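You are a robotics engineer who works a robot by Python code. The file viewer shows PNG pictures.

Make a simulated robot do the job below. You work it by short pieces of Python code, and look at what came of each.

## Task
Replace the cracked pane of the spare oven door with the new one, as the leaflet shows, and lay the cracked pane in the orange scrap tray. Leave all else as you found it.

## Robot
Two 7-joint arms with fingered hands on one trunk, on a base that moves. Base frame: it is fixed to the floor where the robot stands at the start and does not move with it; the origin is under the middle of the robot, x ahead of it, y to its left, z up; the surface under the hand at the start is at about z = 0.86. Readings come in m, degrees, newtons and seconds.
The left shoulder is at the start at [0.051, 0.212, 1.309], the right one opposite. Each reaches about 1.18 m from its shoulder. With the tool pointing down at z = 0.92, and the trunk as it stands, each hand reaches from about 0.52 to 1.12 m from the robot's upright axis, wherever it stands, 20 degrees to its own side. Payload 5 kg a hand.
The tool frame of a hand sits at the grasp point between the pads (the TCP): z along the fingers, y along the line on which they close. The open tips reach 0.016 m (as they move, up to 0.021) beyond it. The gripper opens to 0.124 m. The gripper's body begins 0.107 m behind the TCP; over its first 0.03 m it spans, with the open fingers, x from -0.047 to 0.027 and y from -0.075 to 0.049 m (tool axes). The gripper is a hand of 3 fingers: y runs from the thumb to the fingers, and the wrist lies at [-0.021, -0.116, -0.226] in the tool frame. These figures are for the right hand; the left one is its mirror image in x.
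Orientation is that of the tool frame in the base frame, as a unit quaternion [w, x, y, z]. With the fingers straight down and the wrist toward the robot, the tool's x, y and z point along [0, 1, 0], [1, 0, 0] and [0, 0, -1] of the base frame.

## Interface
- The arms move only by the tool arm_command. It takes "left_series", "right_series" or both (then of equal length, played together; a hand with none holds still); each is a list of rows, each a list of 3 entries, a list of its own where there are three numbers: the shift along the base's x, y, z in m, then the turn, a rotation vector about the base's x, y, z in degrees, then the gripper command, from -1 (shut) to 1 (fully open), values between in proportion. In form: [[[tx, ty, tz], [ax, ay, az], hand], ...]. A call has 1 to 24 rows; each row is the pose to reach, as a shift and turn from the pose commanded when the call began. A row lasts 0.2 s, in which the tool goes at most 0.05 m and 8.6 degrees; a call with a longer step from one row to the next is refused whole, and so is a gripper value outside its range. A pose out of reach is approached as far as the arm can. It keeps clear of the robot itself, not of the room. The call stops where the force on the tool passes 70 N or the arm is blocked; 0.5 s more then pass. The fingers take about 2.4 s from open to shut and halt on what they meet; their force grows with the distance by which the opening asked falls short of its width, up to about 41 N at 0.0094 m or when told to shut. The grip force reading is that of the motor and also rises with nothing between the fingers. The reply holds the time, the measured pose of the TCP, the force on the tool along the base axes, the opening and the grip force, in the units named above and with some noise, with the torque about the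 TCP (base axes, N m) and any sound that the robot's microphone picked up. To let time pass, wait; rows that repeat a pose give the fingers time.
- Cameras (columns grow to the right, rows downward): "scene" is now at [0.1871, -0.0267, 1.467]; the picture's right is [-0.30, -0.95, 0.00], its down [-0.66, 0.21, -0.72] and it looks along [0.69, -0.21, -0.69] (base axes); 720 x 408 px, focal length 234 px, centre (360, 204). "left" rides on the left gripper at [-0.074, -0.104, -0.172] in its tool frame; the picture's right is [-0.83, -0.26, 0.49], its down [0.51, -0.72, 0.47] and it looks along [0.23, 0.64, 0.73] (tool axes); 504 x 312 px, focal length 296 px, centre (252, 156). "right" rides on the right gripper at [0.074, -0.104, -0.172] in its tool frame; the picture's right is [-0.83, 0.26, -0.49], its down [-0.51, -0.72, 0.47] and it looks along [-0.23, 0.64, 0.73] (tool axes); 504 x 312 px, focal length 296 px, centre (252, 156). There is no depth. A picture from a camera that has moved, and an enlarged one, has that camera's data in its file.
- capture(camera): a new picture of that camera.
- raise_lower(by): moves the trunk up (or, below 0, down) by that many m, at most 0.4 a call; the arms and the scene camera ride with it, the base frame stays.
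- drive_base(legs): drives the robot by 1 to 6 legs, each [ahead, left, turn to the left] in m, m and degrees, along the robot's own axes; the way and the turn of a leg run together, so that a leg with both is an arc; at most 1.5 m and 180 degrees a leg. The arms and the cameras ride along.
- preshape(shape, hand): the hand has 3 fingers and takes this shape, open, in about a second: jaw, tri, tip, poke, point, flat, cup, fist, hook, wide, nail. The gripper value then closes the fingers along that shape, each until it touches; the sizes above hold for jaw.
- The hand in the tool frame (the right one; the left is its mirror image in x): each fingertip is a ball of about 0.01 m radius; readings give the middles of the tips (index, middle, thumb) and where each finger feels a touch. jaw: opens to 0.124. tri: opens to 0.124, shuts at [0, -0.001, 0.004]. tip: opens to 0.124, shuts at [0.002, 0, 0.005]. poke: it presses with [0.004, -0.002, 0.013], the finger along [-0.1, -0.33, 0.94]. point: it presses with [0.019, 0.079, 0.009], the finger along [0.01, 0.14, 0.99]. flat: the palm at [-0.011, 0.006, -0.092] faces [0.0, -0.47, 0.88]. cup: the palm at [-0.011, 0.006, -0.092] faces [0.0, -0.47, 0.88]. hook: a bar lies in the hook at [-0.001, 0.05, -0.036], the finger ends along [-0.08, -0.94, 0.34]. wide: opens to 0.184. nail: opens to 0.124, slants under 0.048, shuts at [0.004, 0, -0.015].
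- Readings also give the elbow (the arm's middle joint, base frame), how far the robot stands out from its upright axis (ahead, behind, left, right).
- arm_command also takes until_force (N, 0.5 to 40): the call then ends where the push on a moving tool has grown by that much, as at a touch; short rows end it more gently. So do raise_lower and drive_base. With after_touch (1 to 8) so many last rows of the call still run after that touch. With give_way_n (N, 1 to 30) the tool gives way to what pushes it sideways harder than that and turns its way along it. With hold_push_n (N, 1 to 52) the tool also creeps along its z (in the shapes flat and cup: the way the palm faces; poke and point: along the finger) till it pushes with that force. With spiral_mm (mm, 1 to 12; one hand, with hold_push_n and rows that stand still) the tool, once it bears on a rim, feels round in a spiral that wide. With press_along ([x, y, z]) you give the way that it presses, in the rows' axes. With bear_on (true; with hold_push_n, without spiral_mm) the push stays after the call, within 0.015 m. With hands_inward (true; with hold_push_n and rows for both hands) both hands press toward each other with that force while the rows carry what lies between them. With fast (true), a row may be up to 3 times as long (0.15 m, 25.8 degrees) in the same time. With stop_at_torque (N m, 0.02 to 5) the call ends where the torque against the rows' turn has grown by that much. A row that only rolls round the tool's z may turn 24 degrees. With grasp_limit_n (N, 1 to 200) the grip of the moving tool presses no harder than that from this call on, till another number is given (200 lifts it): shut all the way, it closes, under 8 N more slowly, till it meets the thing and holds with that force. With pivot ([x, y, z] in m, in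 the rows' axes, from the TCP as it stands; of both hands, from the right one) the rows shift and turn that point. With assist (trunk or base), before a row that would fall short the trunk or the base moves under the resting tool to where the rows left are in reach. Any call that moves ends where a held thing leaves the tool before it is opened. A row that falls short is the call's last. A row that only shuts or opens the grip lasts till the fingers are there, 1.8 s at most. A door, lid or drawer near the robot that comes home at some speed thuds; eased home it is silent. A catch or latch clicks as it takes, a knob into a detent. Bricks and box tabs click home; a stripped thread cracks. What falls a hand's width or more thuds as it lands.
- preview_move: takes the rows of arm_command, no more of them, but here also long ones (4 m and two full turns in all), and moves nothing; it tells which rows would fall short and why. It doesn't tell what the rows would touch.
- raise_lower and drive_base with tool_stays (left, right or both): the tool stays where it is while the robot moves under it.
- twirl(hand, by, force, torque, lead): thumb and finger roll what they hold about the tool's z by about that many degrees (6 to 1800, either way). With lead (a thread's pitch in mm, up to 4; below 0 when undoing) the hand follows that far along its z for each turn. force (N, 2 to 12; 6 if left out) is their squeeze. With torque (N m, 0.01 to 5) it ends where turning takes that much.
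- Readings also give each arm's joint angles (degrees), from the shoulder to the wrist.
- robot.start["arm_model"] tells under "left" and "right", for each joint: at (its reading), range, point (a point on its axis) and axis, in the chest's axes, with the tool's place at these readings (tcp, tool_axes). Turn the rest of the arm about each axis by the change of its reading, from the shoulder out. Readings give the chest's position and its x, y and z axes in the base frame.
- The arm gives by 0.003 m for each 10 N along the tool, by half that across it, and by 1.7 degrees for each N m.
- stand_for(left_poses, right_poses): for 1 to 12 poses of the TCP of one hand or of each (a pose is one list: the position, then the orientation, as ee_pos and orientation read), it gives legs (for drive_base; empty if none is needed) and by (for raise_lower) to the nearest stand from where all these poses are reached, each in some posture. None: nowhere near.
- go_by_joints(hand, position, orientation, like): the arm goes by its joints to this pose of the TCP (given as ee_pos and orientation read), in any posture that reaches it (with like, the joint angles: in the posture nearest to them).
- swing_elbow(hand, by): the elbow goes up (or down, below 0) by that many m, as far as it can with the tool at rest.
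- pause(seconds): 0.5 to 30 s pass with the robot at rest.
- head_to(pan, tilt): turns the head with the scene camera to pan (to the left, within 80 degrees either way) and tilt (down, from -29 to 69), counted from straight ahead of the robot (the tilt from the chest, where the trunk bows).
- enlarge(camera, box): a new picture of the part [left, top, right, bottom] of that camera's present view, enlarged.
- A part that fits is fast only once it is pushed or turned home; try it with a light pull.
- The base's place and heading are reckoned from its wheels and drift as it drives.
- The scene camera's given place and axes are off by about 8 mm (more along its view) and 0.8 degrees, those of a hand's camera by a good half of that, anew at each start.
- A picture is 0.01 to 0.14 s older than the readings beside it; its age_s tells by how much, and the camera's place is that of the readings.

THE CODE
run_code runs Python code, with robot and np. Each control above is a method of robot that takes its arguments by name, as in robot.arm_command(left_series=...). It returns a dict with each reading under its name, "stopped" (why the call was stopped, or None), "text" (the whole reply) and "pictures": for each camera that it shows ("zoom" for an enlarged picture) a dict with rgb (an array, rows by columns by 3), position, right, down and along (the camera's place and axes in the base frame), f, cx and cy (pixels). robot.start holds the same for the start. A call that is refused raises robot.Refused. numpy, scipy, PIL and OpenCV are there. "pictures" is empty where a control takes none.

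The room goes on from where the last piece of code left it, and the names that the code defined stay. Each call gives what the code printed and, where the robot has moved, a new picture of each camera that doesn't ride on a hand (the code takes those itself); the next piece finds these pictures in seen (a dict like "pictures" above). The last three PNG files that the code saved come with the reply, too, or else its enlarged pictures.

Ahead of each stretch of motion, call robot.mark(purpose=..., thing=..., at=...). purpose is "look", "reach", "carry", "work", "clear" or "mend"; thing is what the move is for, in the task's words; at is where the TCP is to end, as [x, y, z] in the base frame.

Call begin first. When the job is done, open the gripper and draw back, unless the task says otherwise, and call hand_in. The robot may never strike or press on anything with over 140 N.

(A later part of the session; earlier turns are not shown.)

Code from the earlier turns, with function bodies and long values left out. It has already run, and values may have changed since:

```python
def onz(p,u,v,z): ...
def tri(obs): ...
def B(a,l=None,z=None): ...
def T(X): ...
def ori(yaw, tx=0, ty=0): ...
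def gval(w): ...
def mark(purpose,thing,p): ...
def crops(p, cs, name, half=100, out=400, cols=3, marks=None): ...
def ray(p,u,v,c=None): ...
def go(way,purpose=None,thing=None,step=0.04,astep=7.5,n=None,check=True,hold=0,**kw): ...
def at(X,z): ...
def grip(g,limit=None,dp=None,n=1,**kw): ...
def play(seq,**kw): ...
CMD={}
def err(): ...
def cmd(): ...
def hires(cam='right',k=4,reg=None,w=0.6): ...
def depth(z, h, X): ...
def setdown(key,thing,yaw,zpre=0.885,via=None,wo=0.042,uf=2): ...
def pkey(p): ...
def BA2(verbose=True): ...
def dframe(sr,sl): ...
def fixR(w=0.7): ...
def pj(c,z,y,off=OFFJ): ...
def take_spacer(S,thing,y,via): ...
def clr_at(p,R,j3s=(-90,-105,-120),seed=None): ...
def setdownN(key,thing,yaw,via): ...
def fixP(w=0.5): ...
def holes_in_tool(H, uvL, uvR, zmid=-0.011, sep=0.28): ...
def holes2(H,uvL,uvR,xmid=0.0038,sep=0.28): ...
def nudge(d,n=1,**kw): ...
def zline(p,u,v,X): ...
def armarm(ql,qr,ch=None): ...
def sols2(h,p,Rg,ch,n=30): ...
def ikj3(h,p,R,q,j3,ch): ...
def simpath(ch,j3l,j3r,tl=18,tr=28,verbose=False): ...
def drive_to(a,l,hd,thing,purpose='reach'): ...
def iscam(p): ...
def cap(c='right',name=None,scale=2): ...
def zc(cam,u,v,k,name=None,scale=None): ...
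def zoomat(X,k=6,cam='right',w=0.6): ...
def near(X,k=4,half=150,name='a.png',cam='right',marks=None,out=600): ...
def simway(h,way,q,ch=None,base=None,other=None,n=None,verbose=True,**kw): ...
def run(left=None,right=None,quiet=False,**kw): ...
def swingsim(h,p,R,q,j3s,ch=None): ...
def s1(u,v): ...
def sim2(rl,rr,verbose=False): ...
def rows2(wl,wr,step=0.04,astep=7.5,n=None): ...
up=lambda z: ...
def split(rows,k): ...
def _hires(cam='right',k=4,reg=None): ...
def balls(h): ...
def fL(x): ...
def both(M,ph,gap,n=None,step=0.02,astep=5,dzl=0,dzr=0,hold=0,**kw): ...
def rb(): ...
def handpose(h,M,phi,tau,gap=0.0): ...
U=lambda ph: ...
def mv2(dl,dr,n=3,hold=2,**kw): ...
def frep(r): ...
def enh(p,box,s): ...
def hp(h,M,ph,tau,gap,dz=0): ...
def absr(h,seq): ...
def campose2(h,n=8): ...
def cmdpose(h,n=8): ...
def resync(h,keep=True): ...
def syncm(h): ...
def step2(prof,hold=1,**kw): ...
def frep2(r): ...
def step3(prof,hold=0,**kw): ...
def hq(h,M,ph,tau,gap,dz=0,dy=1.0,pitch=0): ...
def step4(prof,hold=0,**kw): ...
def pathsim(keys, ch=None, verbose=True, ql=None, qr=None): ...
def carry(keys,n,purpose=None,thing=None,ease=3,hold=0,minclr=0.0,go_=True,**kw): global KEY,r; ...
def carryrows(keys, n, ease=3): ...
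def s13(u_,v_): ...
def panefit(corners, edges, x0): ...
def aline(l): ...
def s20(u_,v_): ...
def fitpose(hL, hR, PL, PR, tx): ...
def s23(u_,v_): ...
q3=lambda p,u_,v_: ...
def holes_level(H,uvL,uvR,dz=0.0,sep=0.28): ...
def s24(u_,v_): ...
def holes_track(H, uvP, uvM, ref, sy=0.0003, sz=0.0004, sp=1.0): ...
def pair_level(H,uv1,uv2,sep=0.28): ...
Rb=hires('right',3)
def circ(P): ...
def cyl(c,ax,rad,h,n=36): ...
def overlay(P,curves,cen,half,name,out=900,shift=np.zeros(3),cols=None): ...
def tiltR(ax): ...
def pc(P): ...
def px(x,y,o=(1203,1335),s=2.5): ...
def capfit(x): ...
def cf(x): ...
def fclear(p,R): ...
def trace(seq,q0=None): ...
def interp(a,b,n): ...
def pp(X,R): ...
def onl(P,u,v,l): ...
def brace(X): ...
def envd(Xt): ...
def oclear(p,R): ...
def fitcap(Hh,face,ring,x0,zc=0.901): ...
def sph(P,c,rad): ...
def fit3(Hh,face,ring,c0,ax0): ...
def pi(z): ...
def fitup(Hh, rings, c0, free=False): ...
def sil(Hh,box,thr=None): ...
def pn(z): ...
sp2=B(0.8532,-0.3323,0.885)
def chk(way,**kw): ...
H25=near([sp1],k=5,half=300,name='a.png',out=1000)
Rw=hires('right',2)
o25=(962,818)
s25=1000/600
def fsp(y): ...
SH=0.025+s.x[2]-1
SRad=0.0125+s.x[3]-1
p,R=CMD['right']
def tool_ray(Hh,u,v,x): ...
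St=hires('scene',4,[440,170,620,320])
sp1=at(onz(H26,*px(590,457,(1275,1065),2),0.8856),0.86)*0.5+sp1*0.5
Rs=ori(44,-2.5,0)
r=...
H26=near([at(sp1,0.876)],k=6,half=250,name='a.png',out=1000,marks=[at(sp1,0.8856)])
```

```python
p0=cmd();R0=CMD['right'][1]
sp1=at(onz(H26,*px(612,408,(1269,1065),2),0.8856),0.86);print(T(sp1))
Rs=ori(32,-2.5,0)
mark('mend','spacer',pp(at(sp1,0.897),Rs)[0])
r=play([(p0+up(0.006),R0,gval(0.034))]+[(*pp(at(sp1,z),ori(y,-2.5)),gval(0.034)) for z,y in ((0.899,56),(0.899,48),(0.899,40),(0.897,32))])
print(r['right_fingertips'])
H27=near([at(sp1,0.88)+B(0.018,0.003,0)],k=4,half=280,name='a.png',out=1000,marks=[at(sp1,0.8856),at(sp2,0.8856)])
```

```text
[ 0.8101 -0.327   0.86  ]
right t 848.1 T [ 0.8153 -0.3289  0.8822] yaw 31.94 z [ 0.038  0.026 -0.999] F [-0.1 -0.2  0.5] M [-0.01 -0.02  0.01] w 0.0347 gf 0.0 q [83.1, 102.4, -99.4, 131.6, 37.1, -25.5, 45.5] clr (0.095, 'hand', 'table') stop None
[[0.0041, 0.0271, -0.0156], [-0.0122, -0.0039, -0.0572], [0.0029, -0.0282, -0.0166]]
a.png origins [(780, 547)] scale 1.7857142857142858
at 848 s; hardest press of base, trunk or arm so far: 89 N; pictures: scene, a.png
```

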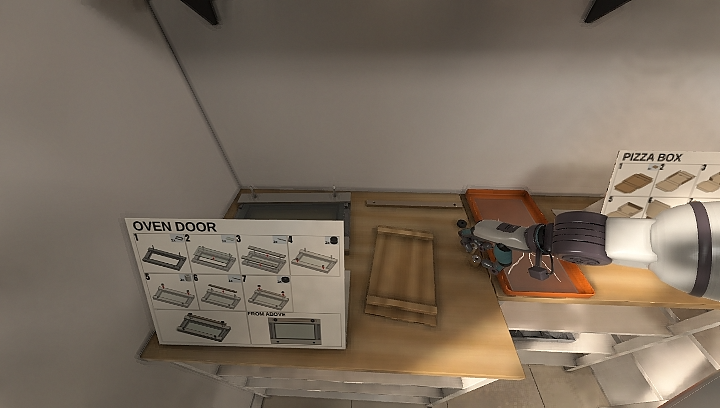

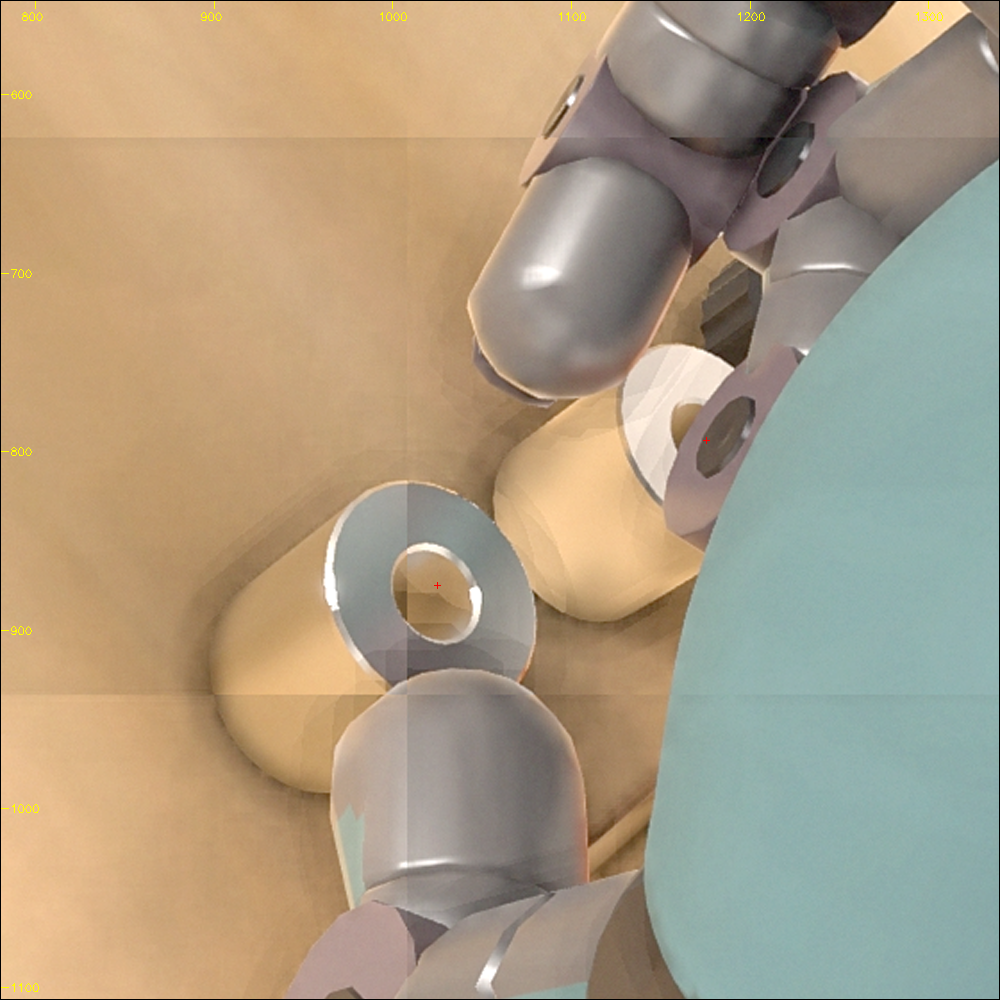

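```python
o27=(780,547);s27=1000/560
sp1=at(onz(H27,*px(436,593,o27,s27),0.8856),0.86);sp2=at(onz(H27,*px(696,430,o27,s27),0.8856),0.86);print(T(sp1),T(sp2))
pg=pp(at(sp1,0.8805),Rs)[0];print('2nd spacer in tool',Rs.T@(at(sp2,0.8856)-pg))
mark('reach','spacer',pg)
r=play([(*pp(at(sp1,z),Rs),gval(0.034)) for z in (0.8925,0.888,0.885,0.8825,0.8805)],until_force=2.5)
if not r['stopped']:
    r=grip(-1,limit=9,n=3)
print(r['right_fingertips'],[T(b).round(4) for b in balls('right')])
H28=near([at(sp1,0.876)],k=6,half=250,name='a.png',out=1000,marks=[at(sp1,0.8856)])
```

```text
[ 0.8094 -0.3275  0.86  ] [ 0.8528 -0.3306  0.86  ]
2nd spacer in tool [-0.0215  0.0328 -0.0191]
right t 849.5 T [ 0.8151 -0.3294  0.8641] yaw 32.2 z [ 0.038  0.025 -0.999] F [-0.1  0.2 -0.5] M [-0.04  0.    0.03] w 0.0347 gf 0.1 q [83.3, 101.2, -101.7, 130.5, 32.8, -24.6, 48.7] clr (0.078, 'hand', 'table') stop None
right t 851.4 T [ 0.8152 -0.3294  0.8644] yaw 32.2 z [ 0.038  0.025 -0.999] F [1.1 0.2 0.1] M [0.01 0.01 0.  ] w 0.0168 gf 8.8 q [83.3, 101.2, -101.7, 130.5, 32.8, -24.6, 48.6] clr (0.078, 'hand', 'table') stop None
  extra {'right_mean force': [-0.23, 0.04, -0.14], 'right_touch': [[0.0062, 0.0093, -0.0148], None, [0.0038, -0.0132, -0.0164]]}
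[[0.0056, 0.0172, -0.014], [-0.0125, -0.0052, -0.0674], [0.0014, -0.0224, -0.0166]] [array([ 0.8262, -0.3159,  0.8792]), array([ 0.8149, -0.3444,  0.9315]), array([ 0.7949, -0.3406,  0.88  ])]
a.png origins [(1318, 1039)] scale 2.0
at 851 s; hardest press of base, trunk or arm so far: 89 N; pictures: scene, a.png
```

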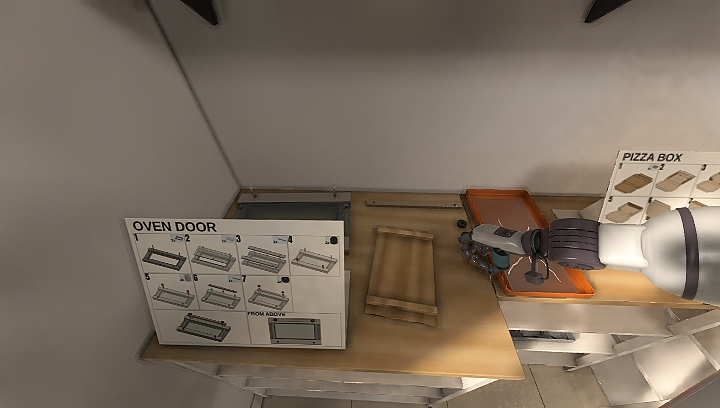

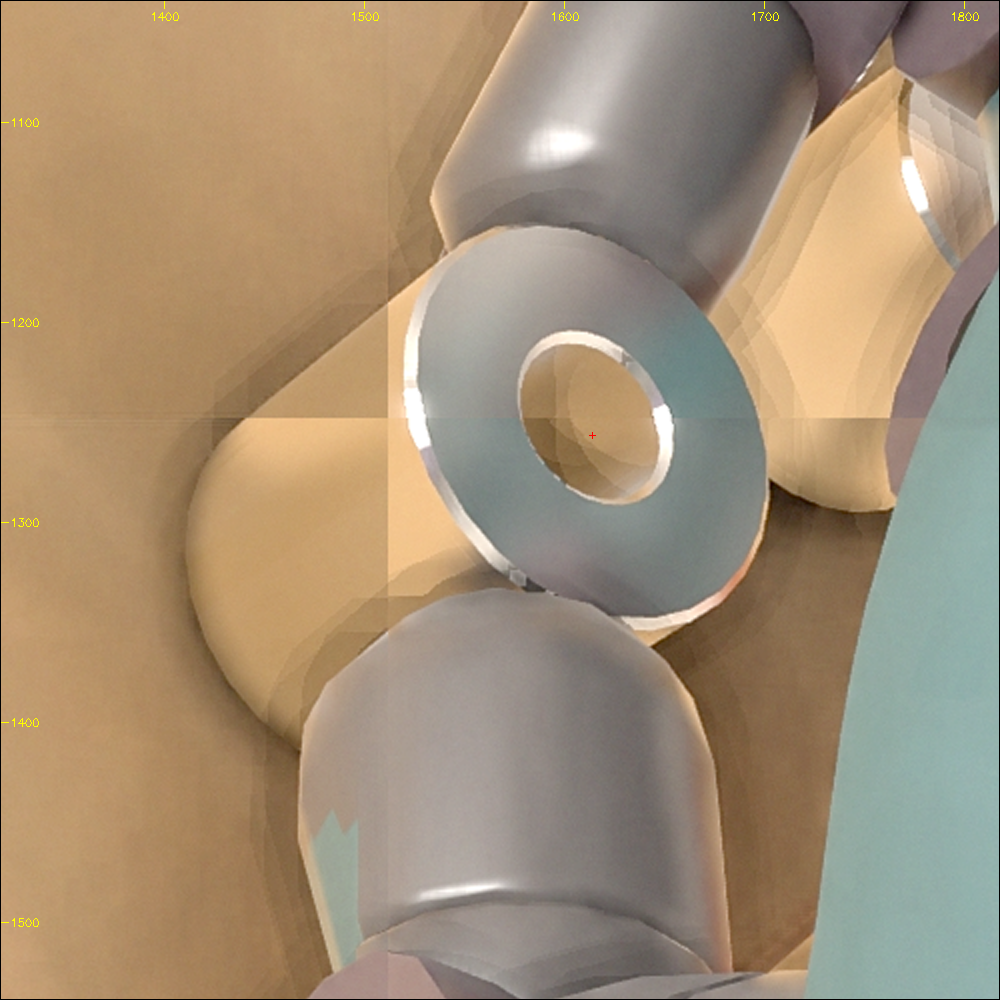

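```python
o28=(1318,1039)
def spfit(Hh,o,s,topo,hol,bot,c0):
    f=lambda L:[px(*v,o,s) for v in L]
    return fitup(Hh,[(f(topo),SH,SRad),(f(hol),SH+0.0003,0.0052),(f(bot),0.0004,SRad)],c0,free=True)
cb,axb=spfit(H28,o28,2,[(535,225),(610,243),(690,300),(745,380),(769,470),(755,555),(700,619),(650,630),(447,262),(412,320),(404,385),(420,452),(460,525),(515,584)],[(575,330),(630,350),(665,395),(674,440),(655,487),(615,504),(565,484),(528,438),(518,390),(535,345)],[(205,465),(186,545),(197,610),(235,690),(297,749)],sp1)
p,R=CMD['right'];hb=R.T@(cb-p);axc=R.T@axb;print(T(cb),T(axb),hb,axc)
SR=B(1.0587,0.0848,0.9438);SL=B(1.0571,0.3645,0.9438)
for y in (32,45,60):
    Rc=ori(y,-2.5)
    for S_ in (SR,SL):
        way=[(p+up(0.04),None,None),(pc(B(0.90,-0.2,0.96)),None,None),(pc(at(SR,0.965)+B(-0.02,-0.04,0)),Rc,None),(pc(at(S_,0.962)),Rc,None),(pc(at(S_,0.893)),Rc,None)]
        print(y);chk(way)
```

```text
[0.0004 0.0006 0.0116 0.0013] [1.2 1.6 1.  0.5 0.3 0.4 1.6 0.5 1.4 0.2 1.5 0.9 0.5 1.2 0.4 1.9 1.7 0.3 2.1 1.7 1.6 1.1 1.2 0.2 0.8 0.3 0.7 0.2 0.1 0.1 0. ]
[ 0.8098 -0.3268  0.86  ] [0.0116 0.0013 0.9999] [ 0.0045 -0.0027  0.005 ] [-0.0051  0.0541 -0.9985]
32
17 (((0.014, 'hand', 'wall'), 44, np.float64(0.0)), 11, np.float64(0.0), array([ 90.,  44., -86.,  98.,  44., -54.,  52.]))
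[('leaf', 0.101, 'cam'), ('brace', 0.17, 'cam'), ('lwall', 0.346, 'idx2')] (0.005, 'mid', 'wall')
32
23 (((0.027, 'hand', 'wall'), 35, np.float64(0.0)), 11, np.float64(0.0), array([ 93.,  12., -86.,  70.,  43., -58.,  55.]))
[('leaf', 0.102, 'cam'), ('brace', 0.162, 'cam'), ('lwall', 0.067, 'idx2')] (0.017, 'mid', 'wall')
45
17 (((0.016, 'hand', 'wall'), 46, np.float64(0.0)), 11, np.float64(0.0), array([ 91.,  45., -86.,  95.,  55., -46.,  34.]))
[('leaf', 0.114, 'cam'), ('brace', 0.179, 'cam'), ('lwall', 0.337, 'idx2')] (0.006, 'mid', 'wall')
45
23 (((0.029, 'hand', 'wall'), 36, np.float64(0.0)), 11, np.float64(0.0), array([ 94.,  13., -87.,  68.,  52., -50.,  39.]))
[('leaf', 0.114, 'cam'), ('brace', 0.168, 'cam'), ('lwall', 0.058, 'idx2')] (0.019, 'mid', 'wall')
60
17 (((0.019, 'hand', 'wall'), 50, np.float64(0.0)), 11, np.float64(0.0), array([ 92.,  45., -87.,  91.,  72., -41.,   7.]))
[('leaf', 0.134, 'cam'), ('brace', 0.202, 'cam'), ('lwall', 0.33, 'idx2')] (0.011, 'mid', 'wall')
60
23 (((0.032, 'hand', 'wall'), 37, np.float64(0.0)), 11, np.float64(0.0), array([ 95.,  14., -88.,  65.,  68., -44.,  14.]))
[('leaf', 0.134, 'cam'), ('brace', 0.188, 'cam'), ('lwall', 0.05, 'idx2')] (0.024, 'mid', 'wall')
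at 851 s; hardest press of base, trunk or arm so far: 89 N; pictures: none, as the robot has not moved
```

```python
Rc=ori(64,-2.8)
way=[(p+up(0.04),None,None),(pc(B(0.90,-0.2,0.945)),ori(45,-2.6),None),(pc(at(SR,0.965)+B(-0.02,-0.04,0)),Rc,None),(pc(at(SR,0.961)),Rc,None)]
chk(way)
r=go(way,'carry','spacer',step=0.04)
print(r['right_fingertips'],err())
H29=near([at(SR,0.955)],k=5,half=300,name='a.png',out=1000,marks=[SR,at(SR,0.892),at(SR,0.961+SH)])
Hs29=near([at(SR,0.95)],k=6,half=150,name='b.png',out=800,cam='scene',marks=[SR])
```

```text
15 (((0.021, 'hand', 'wall'), 51, np.float64(0.0)), 11, np.float64(0.0), array([ 94.,  46., -82.,  93.,  79., -47.,   0.]))
[('leaf', 0.148, 'cam'), ('brace', 0.226, 'cam'), ('lwall', 0.328, 'idx2')] (0.013, 'mid', 'wall')
right t 854.9 T [1.0634 0.0854 0.9665] yaw 63.93 z [ 0.019  0.046 -0.999] F [ 0.3 -0.6  0.2] M [ 0.02  0.01 -0.01] w 0.0163 gf 8.7 q [94.2, 46.4, -82.3, 92.7, 78.9, -46.8, 0.5] clr (0.023, 'hand', 'wall') stop None
  extra {'right_touch': [[0.0073, 0.0097, -0.0149], None, [0.0039, -0.0143, -0.015]]}
[[0.0056, 0.0172, -0.014], [-0.013, -0.0025, -0.0709], [0.0031, -0.0213, -0.0171]] ('read', array([-0.5,  0.3,  0.4]), array([ 0.1 ,  0.14, -0.06]), 'cam', array([-0.5, -0.6, -0.7]), array([ 0.08,  0.04, -0.11]))
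a.png origins [(942, 832)] scale 1.6666666666666667
b.png origins [(1849, 952)] scale 2.6666666666666665
at 855 s; hardest press of base, trunk or arm so far: 89 N; pictures: scene, a.png, b.png
```

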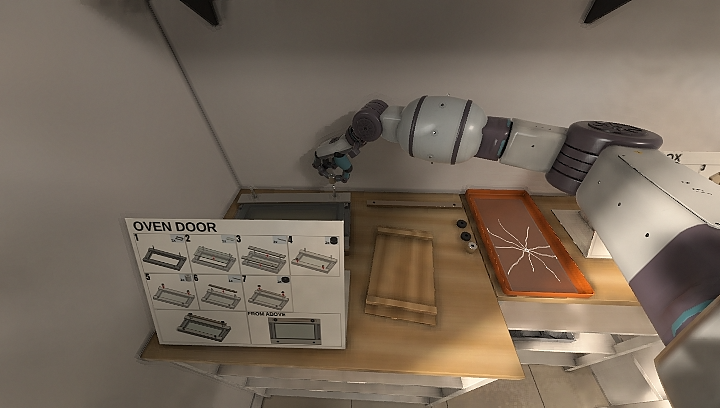

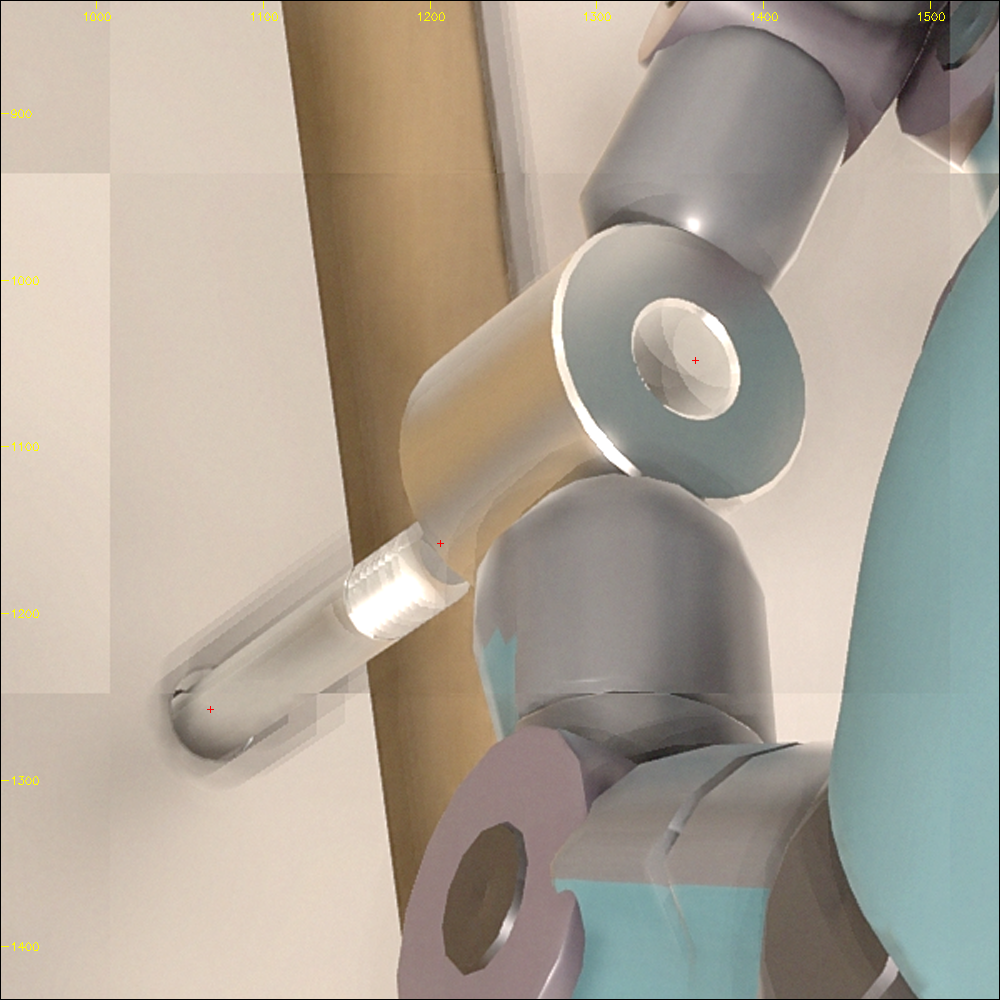

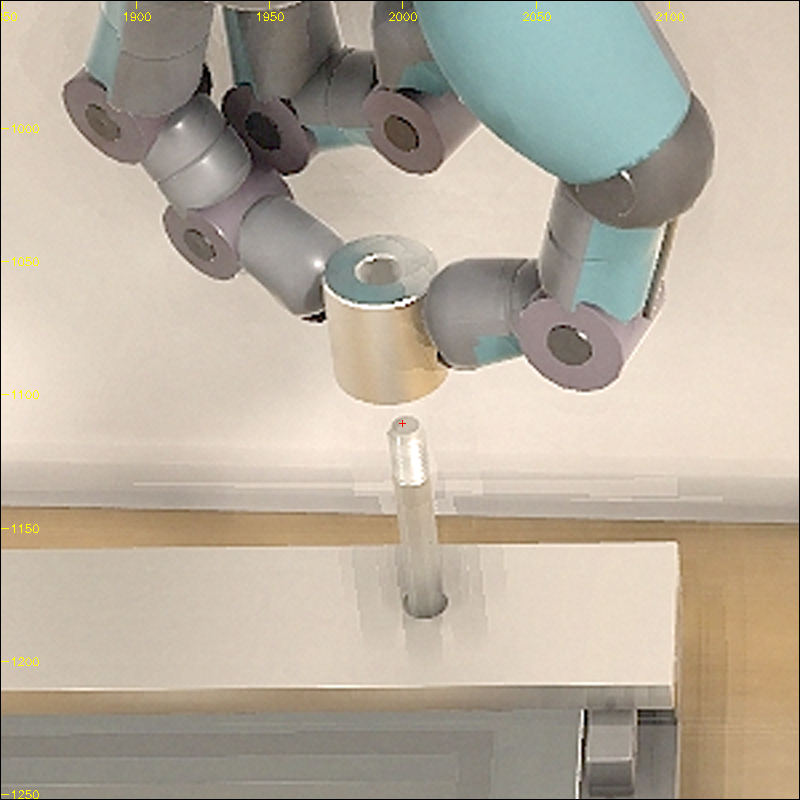

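```python
o29=(942,832);s29=1000/600;q29=(1849,952);t29=800/300
p,R=CMD['right']
cb,axb=spfit(H29,o29,s29,[(645,222),(720,247),(775,300),(803,370),(800,440),(765,487),(720,500),(580,250),(555,300),(560,370),(595,435),(630,472)],[(675,297),(715,314),(738,355),(737,395),(700,420),(660,403),(635,365),(638,318)],[(420,383),(401,440),(408,495),(430,545),(470,585)],p+R@hb)
print('spacer bottom',T(cb),T(axb))
A=[(H29,*px(686,358,o29,s29)),(Hs29,*px(380,271,q29,t29))]
Bq=[(H29,*px(444,556,o29,s29)),(Hs29,*px(405,425,q29,t29))]
Cq=[(H29,*px(213,712,o29,s29)),(Hs29,*px(425,603,q29,t29))]
for n,ob,z in(('sp top',A,0.961+SH),('stud top',Bq,0.9438),('hole',Cq,0.892)):
    X,e=tri(ob);print(n,T(X),np.round(e,4),[T(onz(*o_,z)) for o_ in ob])
```

```text
[-0.0014 -0.0002  0.0117  0.0105] [0.8 0.4 0.7 0.7 1.5 2.  2.3 1.3 0.1 0.6 0.1 0.9 0.4 1.6 0.4 0.2 0.7 0.6 0.2 2.1 0.  0.3 0.5 0.8 0.2 0.1 0.1]
spacer bottom [1.0573 0.0846 0.961 ] [0.0117 0.0104 0.9999]
sp top [1.0599 0.086  0.9836] [0.0002 0.0002] [array([1.0578, 0.0849, 0.9866]), array([1.0559, 0.0853, 0.9866])]
stud top [1.0598 0.0843 0.9423] [0.0002 0.0002] [array([1.0588, 0.0836, 0.9438]), array([1.0582, 0.0842, 0.9438])]
hole [1.0592 0.0846 0.8914] [0.0001 0.0001] [array([1.059 , 0.0845, 0.892 ]), array([1.0586, 0.0844, 0.892 ])]
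at 855 s; hardest press of base, trunk or arm so far: 89 N; pictures: none, as the robot has not moved
```

```python
p0=cmd();R0=CMD['right'][1];sh=B(0.0008,-0.0013,0)
zs=[0.956,0.951,0.947,0.9445,0.942,0.9395,0.936,0.931,0.926,0.921,0.916,0.911,0.906,0.901,0.897,0.894,0.892]
mark('carry','spacer',p0+sh+up(0.892-0.961))
r=play([(p0+sh+up(z-0.961),R0,-1) for z in zs],until_force=3)
print(r['right_fingertips'],T(cmd()+CMD['right'][1]@hb))
H30=near([at(SR,0.915)],k=5,half=300,name='a.png',out=900,marks=[SR,at(SR,0.892)])
Hs30=near([at(SR,0.92)],k=6,half=150,name='b.png',out=800,cam='scene',marks=[SR])
```

```text
right t 858.8 T [1.0652 0.0833 0.8972] yaw 63.93 z [ 0.021  0.047 -0.999] F [0.6 2.2 0.9] M [-0.05  0.01  0.03] w 0.0178 gf 3.3 q [89.9, 45.2, -83.8, 89.5, 76.9, -41.7, -1.4] clr (0.02, 'hand', 'wall') stop None
  extra {'right_touch': [[0.008, 0.0105, -0.0149], None, [0.0042, -0.0123, -0.0158]]}
[[0.0058, 0.0167, -0.0148], [-0.0131, -0.0042, -0.0675], [0.0034, -0.0224, -0.0167]] [1.0595 0.0835 0.892 ]
a.png origins [(1037, 743)] scale 1.5
b.png origins [(1854, 992)] scale 2.6666666666666665
at 859 s; hardest press of base, trunk or arm so far: 89 N; pictures: scene, a.png, b.png
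```

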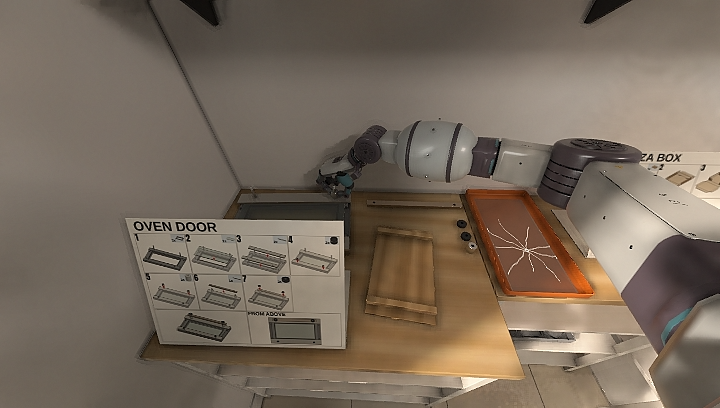

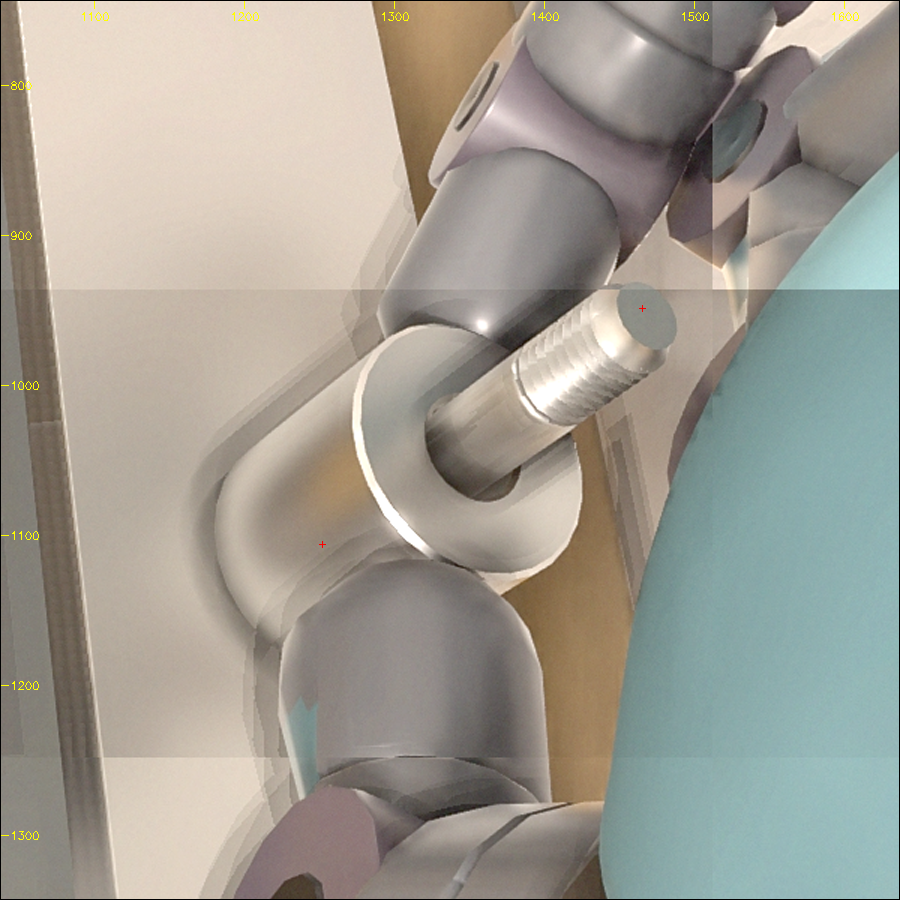

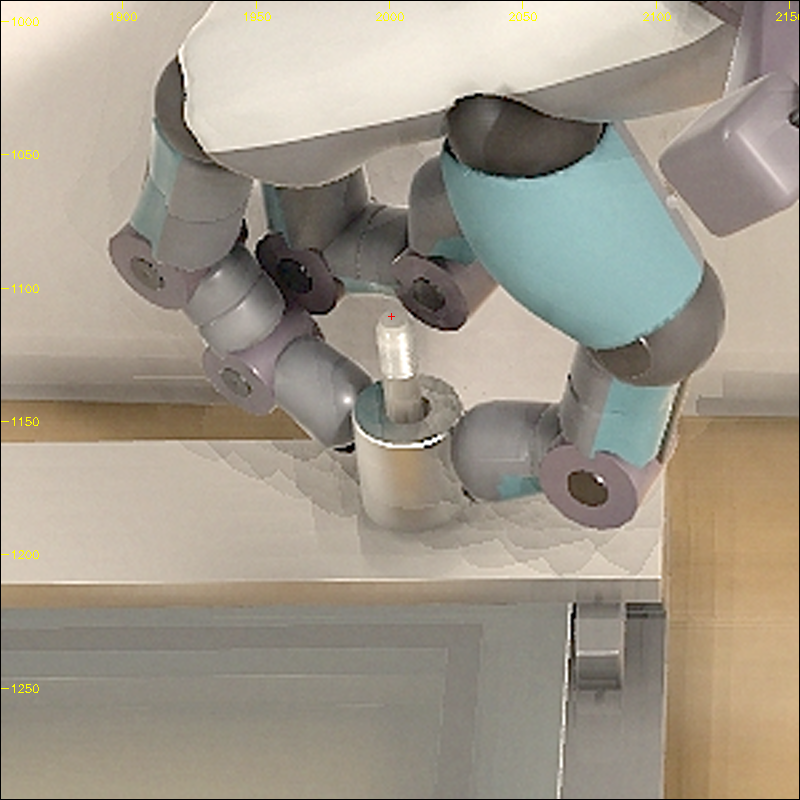

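```python
print('rim',T(onz(Rw,300,556,0.885)),T(onz(Rw,460,577,0.885)),T(onz(Rw,720,611,0.885)))
p0=cmd();R0=CMD['right'][1];g=gval(0.034)
Rs=ori(29,-2.5,0)
mark('clear','spacer',p0+up(0.055))
r=play([(p0-up(0.0005),R0,g)],quiet=True)
way=[(p0+up(0.05)+B(-0.001,0,0),R0,g),(p0+up(0.062)+B(-0.04,-0.06,0),R0,g),(pp(at(sp2,0.935)+B(0.015,0.04,0),Rs)[0],Rs,g),(pp(at(sp2,0.902),Rs)[0],Rs,g)]
chk(way)
r=go(way,'reach','spacer',step=0.04)
print(r['right_fingertips'],err())
H31=near([at(sp2,0.88)+B(0.018,0.003,0)],k=4,half=280,name='a.png',out=1000,marks=[at(sp2,0.8856),B(0.898,-0.331,0.873)])
Hs31=near([at(SR,0.92)],k=6,half=100,name='b.png',out=600,cam='scene',marks=[SR])
```

```text
rim [ 0.7439 -0.3735  0.885 ] [ 0.7925 -0.3759  0.885 ] [ 0.9027 -0.3813  0.885 ]
15 (((0.02, 'hand', 'wall'), 54, np.float64(0.0)), 14, np.float64(0.0), array([ 77.,  99., -91., 128.,  40., -27.,  47.]))
[('leaf', 0.144, 'cam'), ('brace', 0.214, 'cam'), ('lwall', 0.33, 'idx2')] (0.013, 'mid', 'wall')
right t 863.8 T [ 0.857  -0.332   0.8874] yaw 29.31 z [ 0.041  0.02  -0.999] F [0.6 0.1 0.3] M [-0.05  0.    0.  ] w 0.0347 gf 0.1 q [76.9, 99.6, -90.3, 128.0, 39.8, -27.1, 47.1] clr (0.1, 'hand', 'table') stop None
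[[0.004, 0.0268, -0.0151], [-0.0135, -0.0047, -0.0571], [0.0032, -0.0278, -0.0168]] ('read', array([-0.6,  0.7,  0.8]), array([-0.07, -0.16,  0.3 ]), 'cam', array([-0.4, -0.5, -0. ]), array([-0.12, -0.21,  0.26]))
a.png origins [(765, 553)] scale 1.7857142857142858
b.png origins [(1905, 1041)] scale 3.0
at 864 s; hardest press of base, trunk or arm so far: 89 N; pictures: scene, a.png, b.png
```

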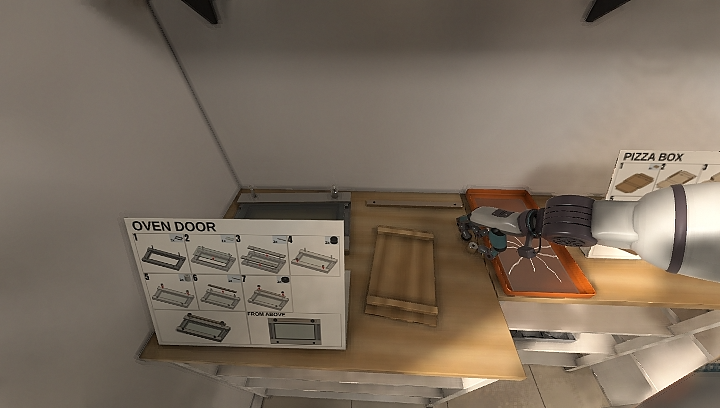

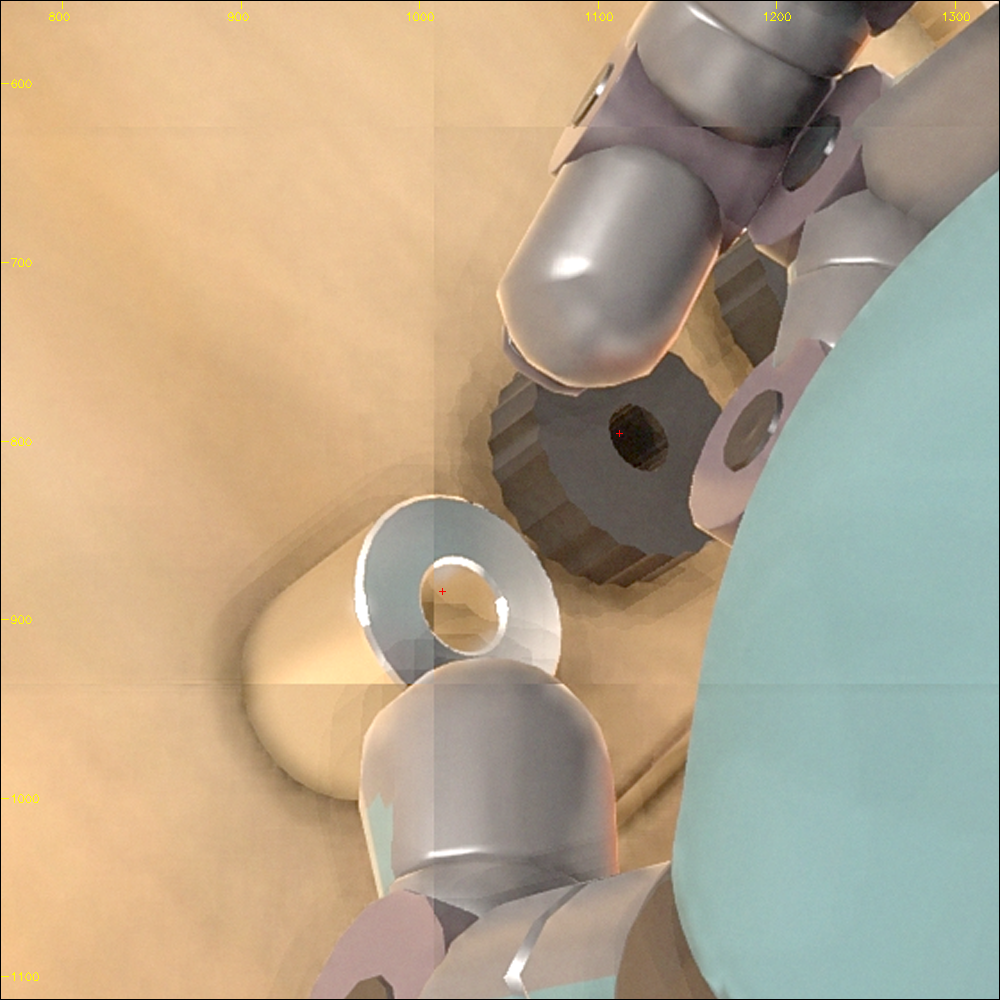

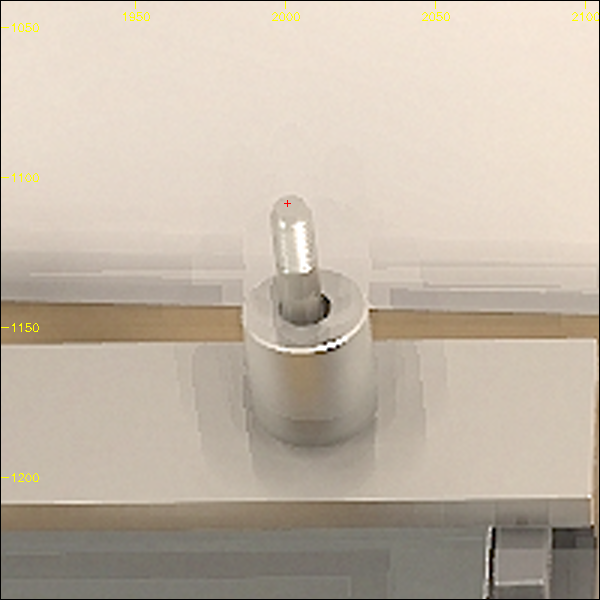

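```python
o31=(765,553)
sp2=at(onz(H31,*px(464,606,o31,s27),0.8856),0.86);n1=onz(H31,*px(639,437,o31,s27),0.873);print(T(sp2),T(n1))
mark('reach','spacer',pp(at(sp2,0.8805),Rs)[0])
r=play([(*pp(at(sp2,z),Rs),gval(0.034)) for z in (0.8975,0.8925,0.888,0.885,0.8825,0.8805)],until_force=2.5)
if not r['stopped']:
    r=grip(-1,limit=9,n=3)
print(r['right_fingertips'],[T(b).round(4) for b in balls('right')])
H32=near([at(sp2,0.876)],k=6,half=250,name='a.png',out=1000,marks=[at(sp2,0.8856)])
```

```text
[ 0.8538 -0.3331  0.86  ] [ 0.9001 -0.3328  0.873 ]
right t 865.4 T [ 0.8587 -0.3349  0.8651] yaw 29.31 z [ 0.043  0.019 -0.999] F [0.4 0.1 0. ] M [0.02 0.01 0.  ] w 0.0347 gf 0.1 q [76.3, 98.2, -92.2, 126.3, 35.6, -25.6, 50.2] clr (0.078, 'hand', 'table') stop None
right t 867.4 T [ 0.8587 -0.3349  0.8651] yaw 29.31 z [ 0.043  0.019 -0.999] F [0.2 0.1 1.5] M [ 0.04  0.03 -0.01] w 0.017 gf 7.4 q [76.3, 98.2, -92.2, 126.3, 35.6, -25.6, 50.2] clr (0.078, 'hand', 'table') stop None
  extra {'right_mean force': [-0.15, -0.19, 0.28], 'right_touch': [[0.0068, 0.0102, -0.0151], None, [0.0045, -0.0131, -0.016]]}
[[0.0052, 0.0167, -0.014], [-0.0128, -0.0052, -0.0678], [0.0034, -0.0216, -0.0169]] [array([ 0.8701, -0.3225,  0.8798]), array([ 0.8575, -0.3499,  0.9326]), array([ 0.8375, -0.3428,  0.881 ])]
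a.png origins [(1320, 1039)] scale 2.0
at 867 s; hardest press of base, trunk or arm so far: 89 N; pictures: scene, a.png
```

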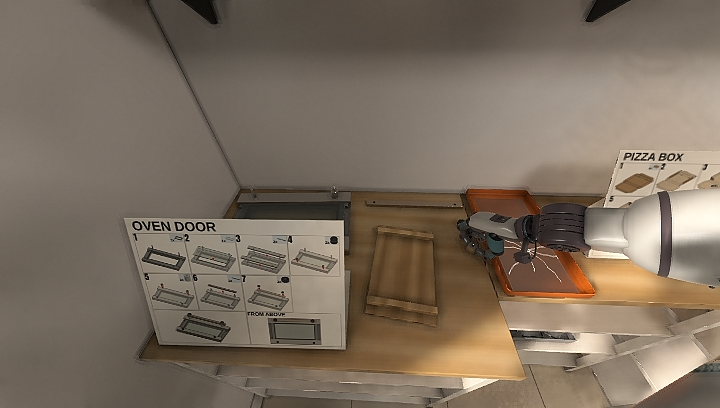

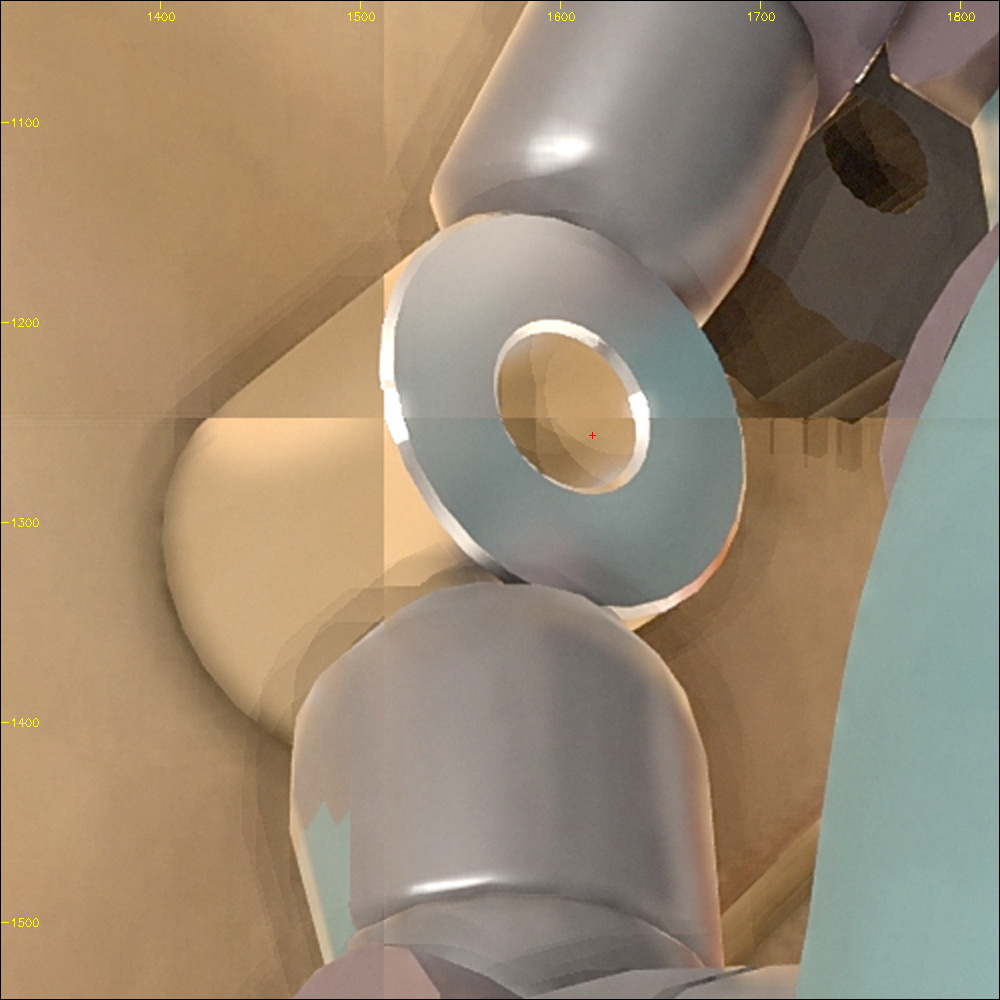

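```python
o32=(1320,1039)
cb,axb=spfit(H32,o32,2,[(510,212),(590,232),(668,290),(722,370),(745,465),(732,545),(680,603),(630,620),(425,248),(390,305),(380,375),(396,442),(437,515),(495,575)],[(552,319),(605,338),(641,384),(650,430),(631,476),(592,494),(541,473),(505,427),(494,380),(512,334)],[(182,453),(162,535),(174,600),(212,678),(285,742)],sp2)
p,R=CMD['right'];hb=R.T@(cb-p);print(T(cb),T(axb),hb)
Rc=ori(60,-2.8)
way=[(p+up(0.04),None,None),(pc(B(0.90,-0.2,0.945)),ori(40,-2.6),None),(pc(B(0.98,0.08,0.965)),Rc,None),(pc(at(SL,0.965)+B(-0.015,-0.04,0)),Rc,None),(pc(at(SL,0.963)),Rc,None)]
chk(way)
r=go(way,'carry','spacer',step=0.045)
print(r['right_fingertips'],err())
H33=near([at(SL,0.955)],k=5,half=300,name='a.png',out=1000,marks=[SL,at(SL,0.892),at(SL,0.963+SH)])
Hs33=near([at(SL,0.95)],k=6,half=130,name='b.png',out=800,cam='scene',marks=[SL])
```

```text
[-0.0003  0.002   0.0071 -0.0035] [ 0.5  1.3  1.2  0.7  0.6  0.4  0.6  1.3  1.   0.1  1.6  1.1  0.3  0.6  0.2  1.6  1.4  0.1  2.   1.1  1.5  1.5  1.   0.5  0.4  0.5  0.5  0.2  0.4  0.  -0. ]
[ 0.8535 -0.3311  0.86  ] [ 0.0071 -0.0035  1.    ] [ 0.0061 -0.0027  0.005 ]
21 (((0.031, 'hand', 'wall'), 38, np.float64(0.0)), 15, np.float64(0.0), array([ 95.,  15., -79.,  68.,  65., -52.,  13.]))
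[('leaf', 0.084, 'cam'), ('brace', 0.148, 'cam'), ('lwall', 0.051, 'idx2')] (0.023, 'mid', 'wall')
right t 871.7 T [1.0629 0.3646 0.9678] yaw 59.94 z [ 0.02   0.041 -0.999] F [-0.5 -0.2 -1. ] M [0.01 0.01 0.05] w 0.017 gf 9.3 q [95.7, 14.8, -80.4, 68.1, 66.4, -51.2, 13.6] clr (0.031, 'hand', 'wall') stop None
  extra {'right_touch': [[0.0073, 0.0096, -0.0151], None, [0.0054, -0.0133, -0.0164]]}
[[0.0051, 0.0163, -0.0149], [-0.013, -0.0035, -0.0719], [0.0033, -0.0216, -0.0167]] ('read', array([-0.7,  1. , -0.3]), array([-0.07,  0.27, -0.05]), 'cam', array([ 0.2, -0.8, -1.3]), array([-0.11,  0.14,  0.02]))
a.png origins [(927, 832)] scale 1.6666666666666667
b.png origins [(1369, 978)] scale 3.076923076923077
at 872 s; hardest press of base, trunk or arm so far: 89 N; pictures: scene, a.png, b.png
```

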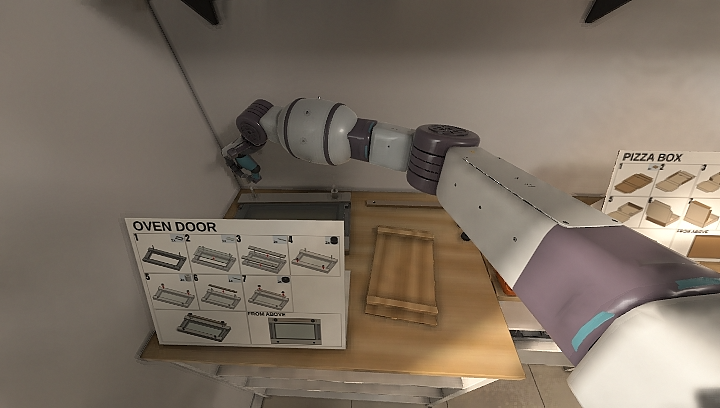

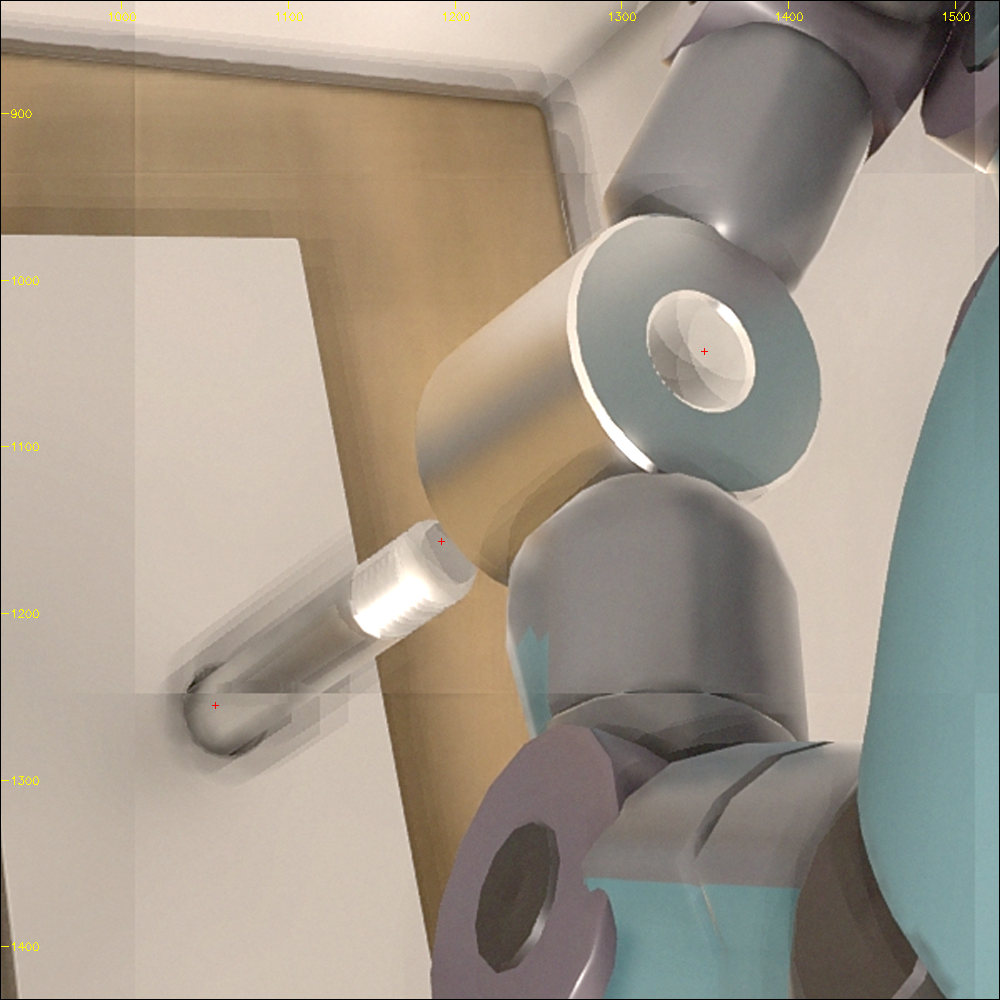

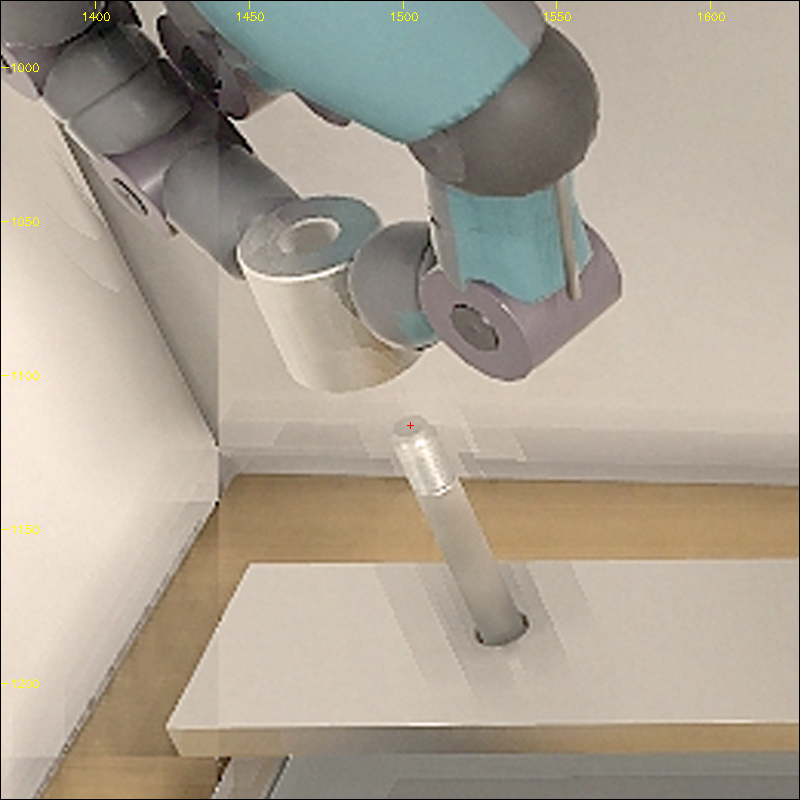

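```python
o33=(927,832);q33=(1369,978);t33=800/260
p,R=CMD['right']
cb,axb=spfit(H33,o33,s29,[(660,214),(735,240),(790,292),(819,362),(816,432),(781,479),(735,494),(595,242),(570,292),(575,362),(610,428),(645,466)],[(690,289),(730,306),(753,347),(752,387),(715,412),(675,395),(650,357),(653,310)],[(434,377),(415,434),(422,490),(444,535),(484,576)],p+R@hb)
print('spacer bottom',T(cb),T(axb))
A=[(H33,*px(701,350,o33,s29)),(Hs33,*px(309,236,q33,t33))]
Bq=[(H33,*px(449,553,o33,s29)),(Hs33,*px(410,426,q33,t33))]
Cq=[(H33,*px(225,709,o33,s29)),(Hs33,*px(501,628,q33,t33))]
for n,ob,z in(('sp top',A,0.963+SH),('stud top',Bq,0.9438),('hole',Cq,0.892)):
    X,e=tri(ob);print(n,T(X),np.round(e,4),[T(onz(*o_,z)) for o_ in ob])
```

```text
[-0.0009 -0.0001  0.0166  0.0068] [0.7 1.  0.5 0.3 1.2 2.1 1.7 1.1 0.  0.4 0.2 1.2 0.2 1.6 0.3 0.1 0.3 0.3 0.3 1.9 0.5 0.1 0.4 0.4 0.2 0.1 0. ]
spacer bottom [1.0562 0.3644 0.963 ] [0.0166 0.0068 0.9998]
sp top [1.0548 0.3648 0.9901] [0.0011 0.0011] [array([1.0568, 0.3646, 0.9886]), array([1.0559, 0.3667, 0.9886])]
stud top [1.0568 0.3637 0.9444] [0.0006 0.0006] [array([1.0576, 0.3634, 0.9438]), array([1.0571, 0.3646, 0.9438])]
hole [1.0573 0.3641 0.8932] [0.0004 0.0004] [array([1.0581, 0.3641, 0.892 ]), array([1.0583, 0.3652, 0.892 ])]
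at 872 s; hardest press of base, trunk or arm so far: 89 N; pictures: none, as the robot has not moved
```

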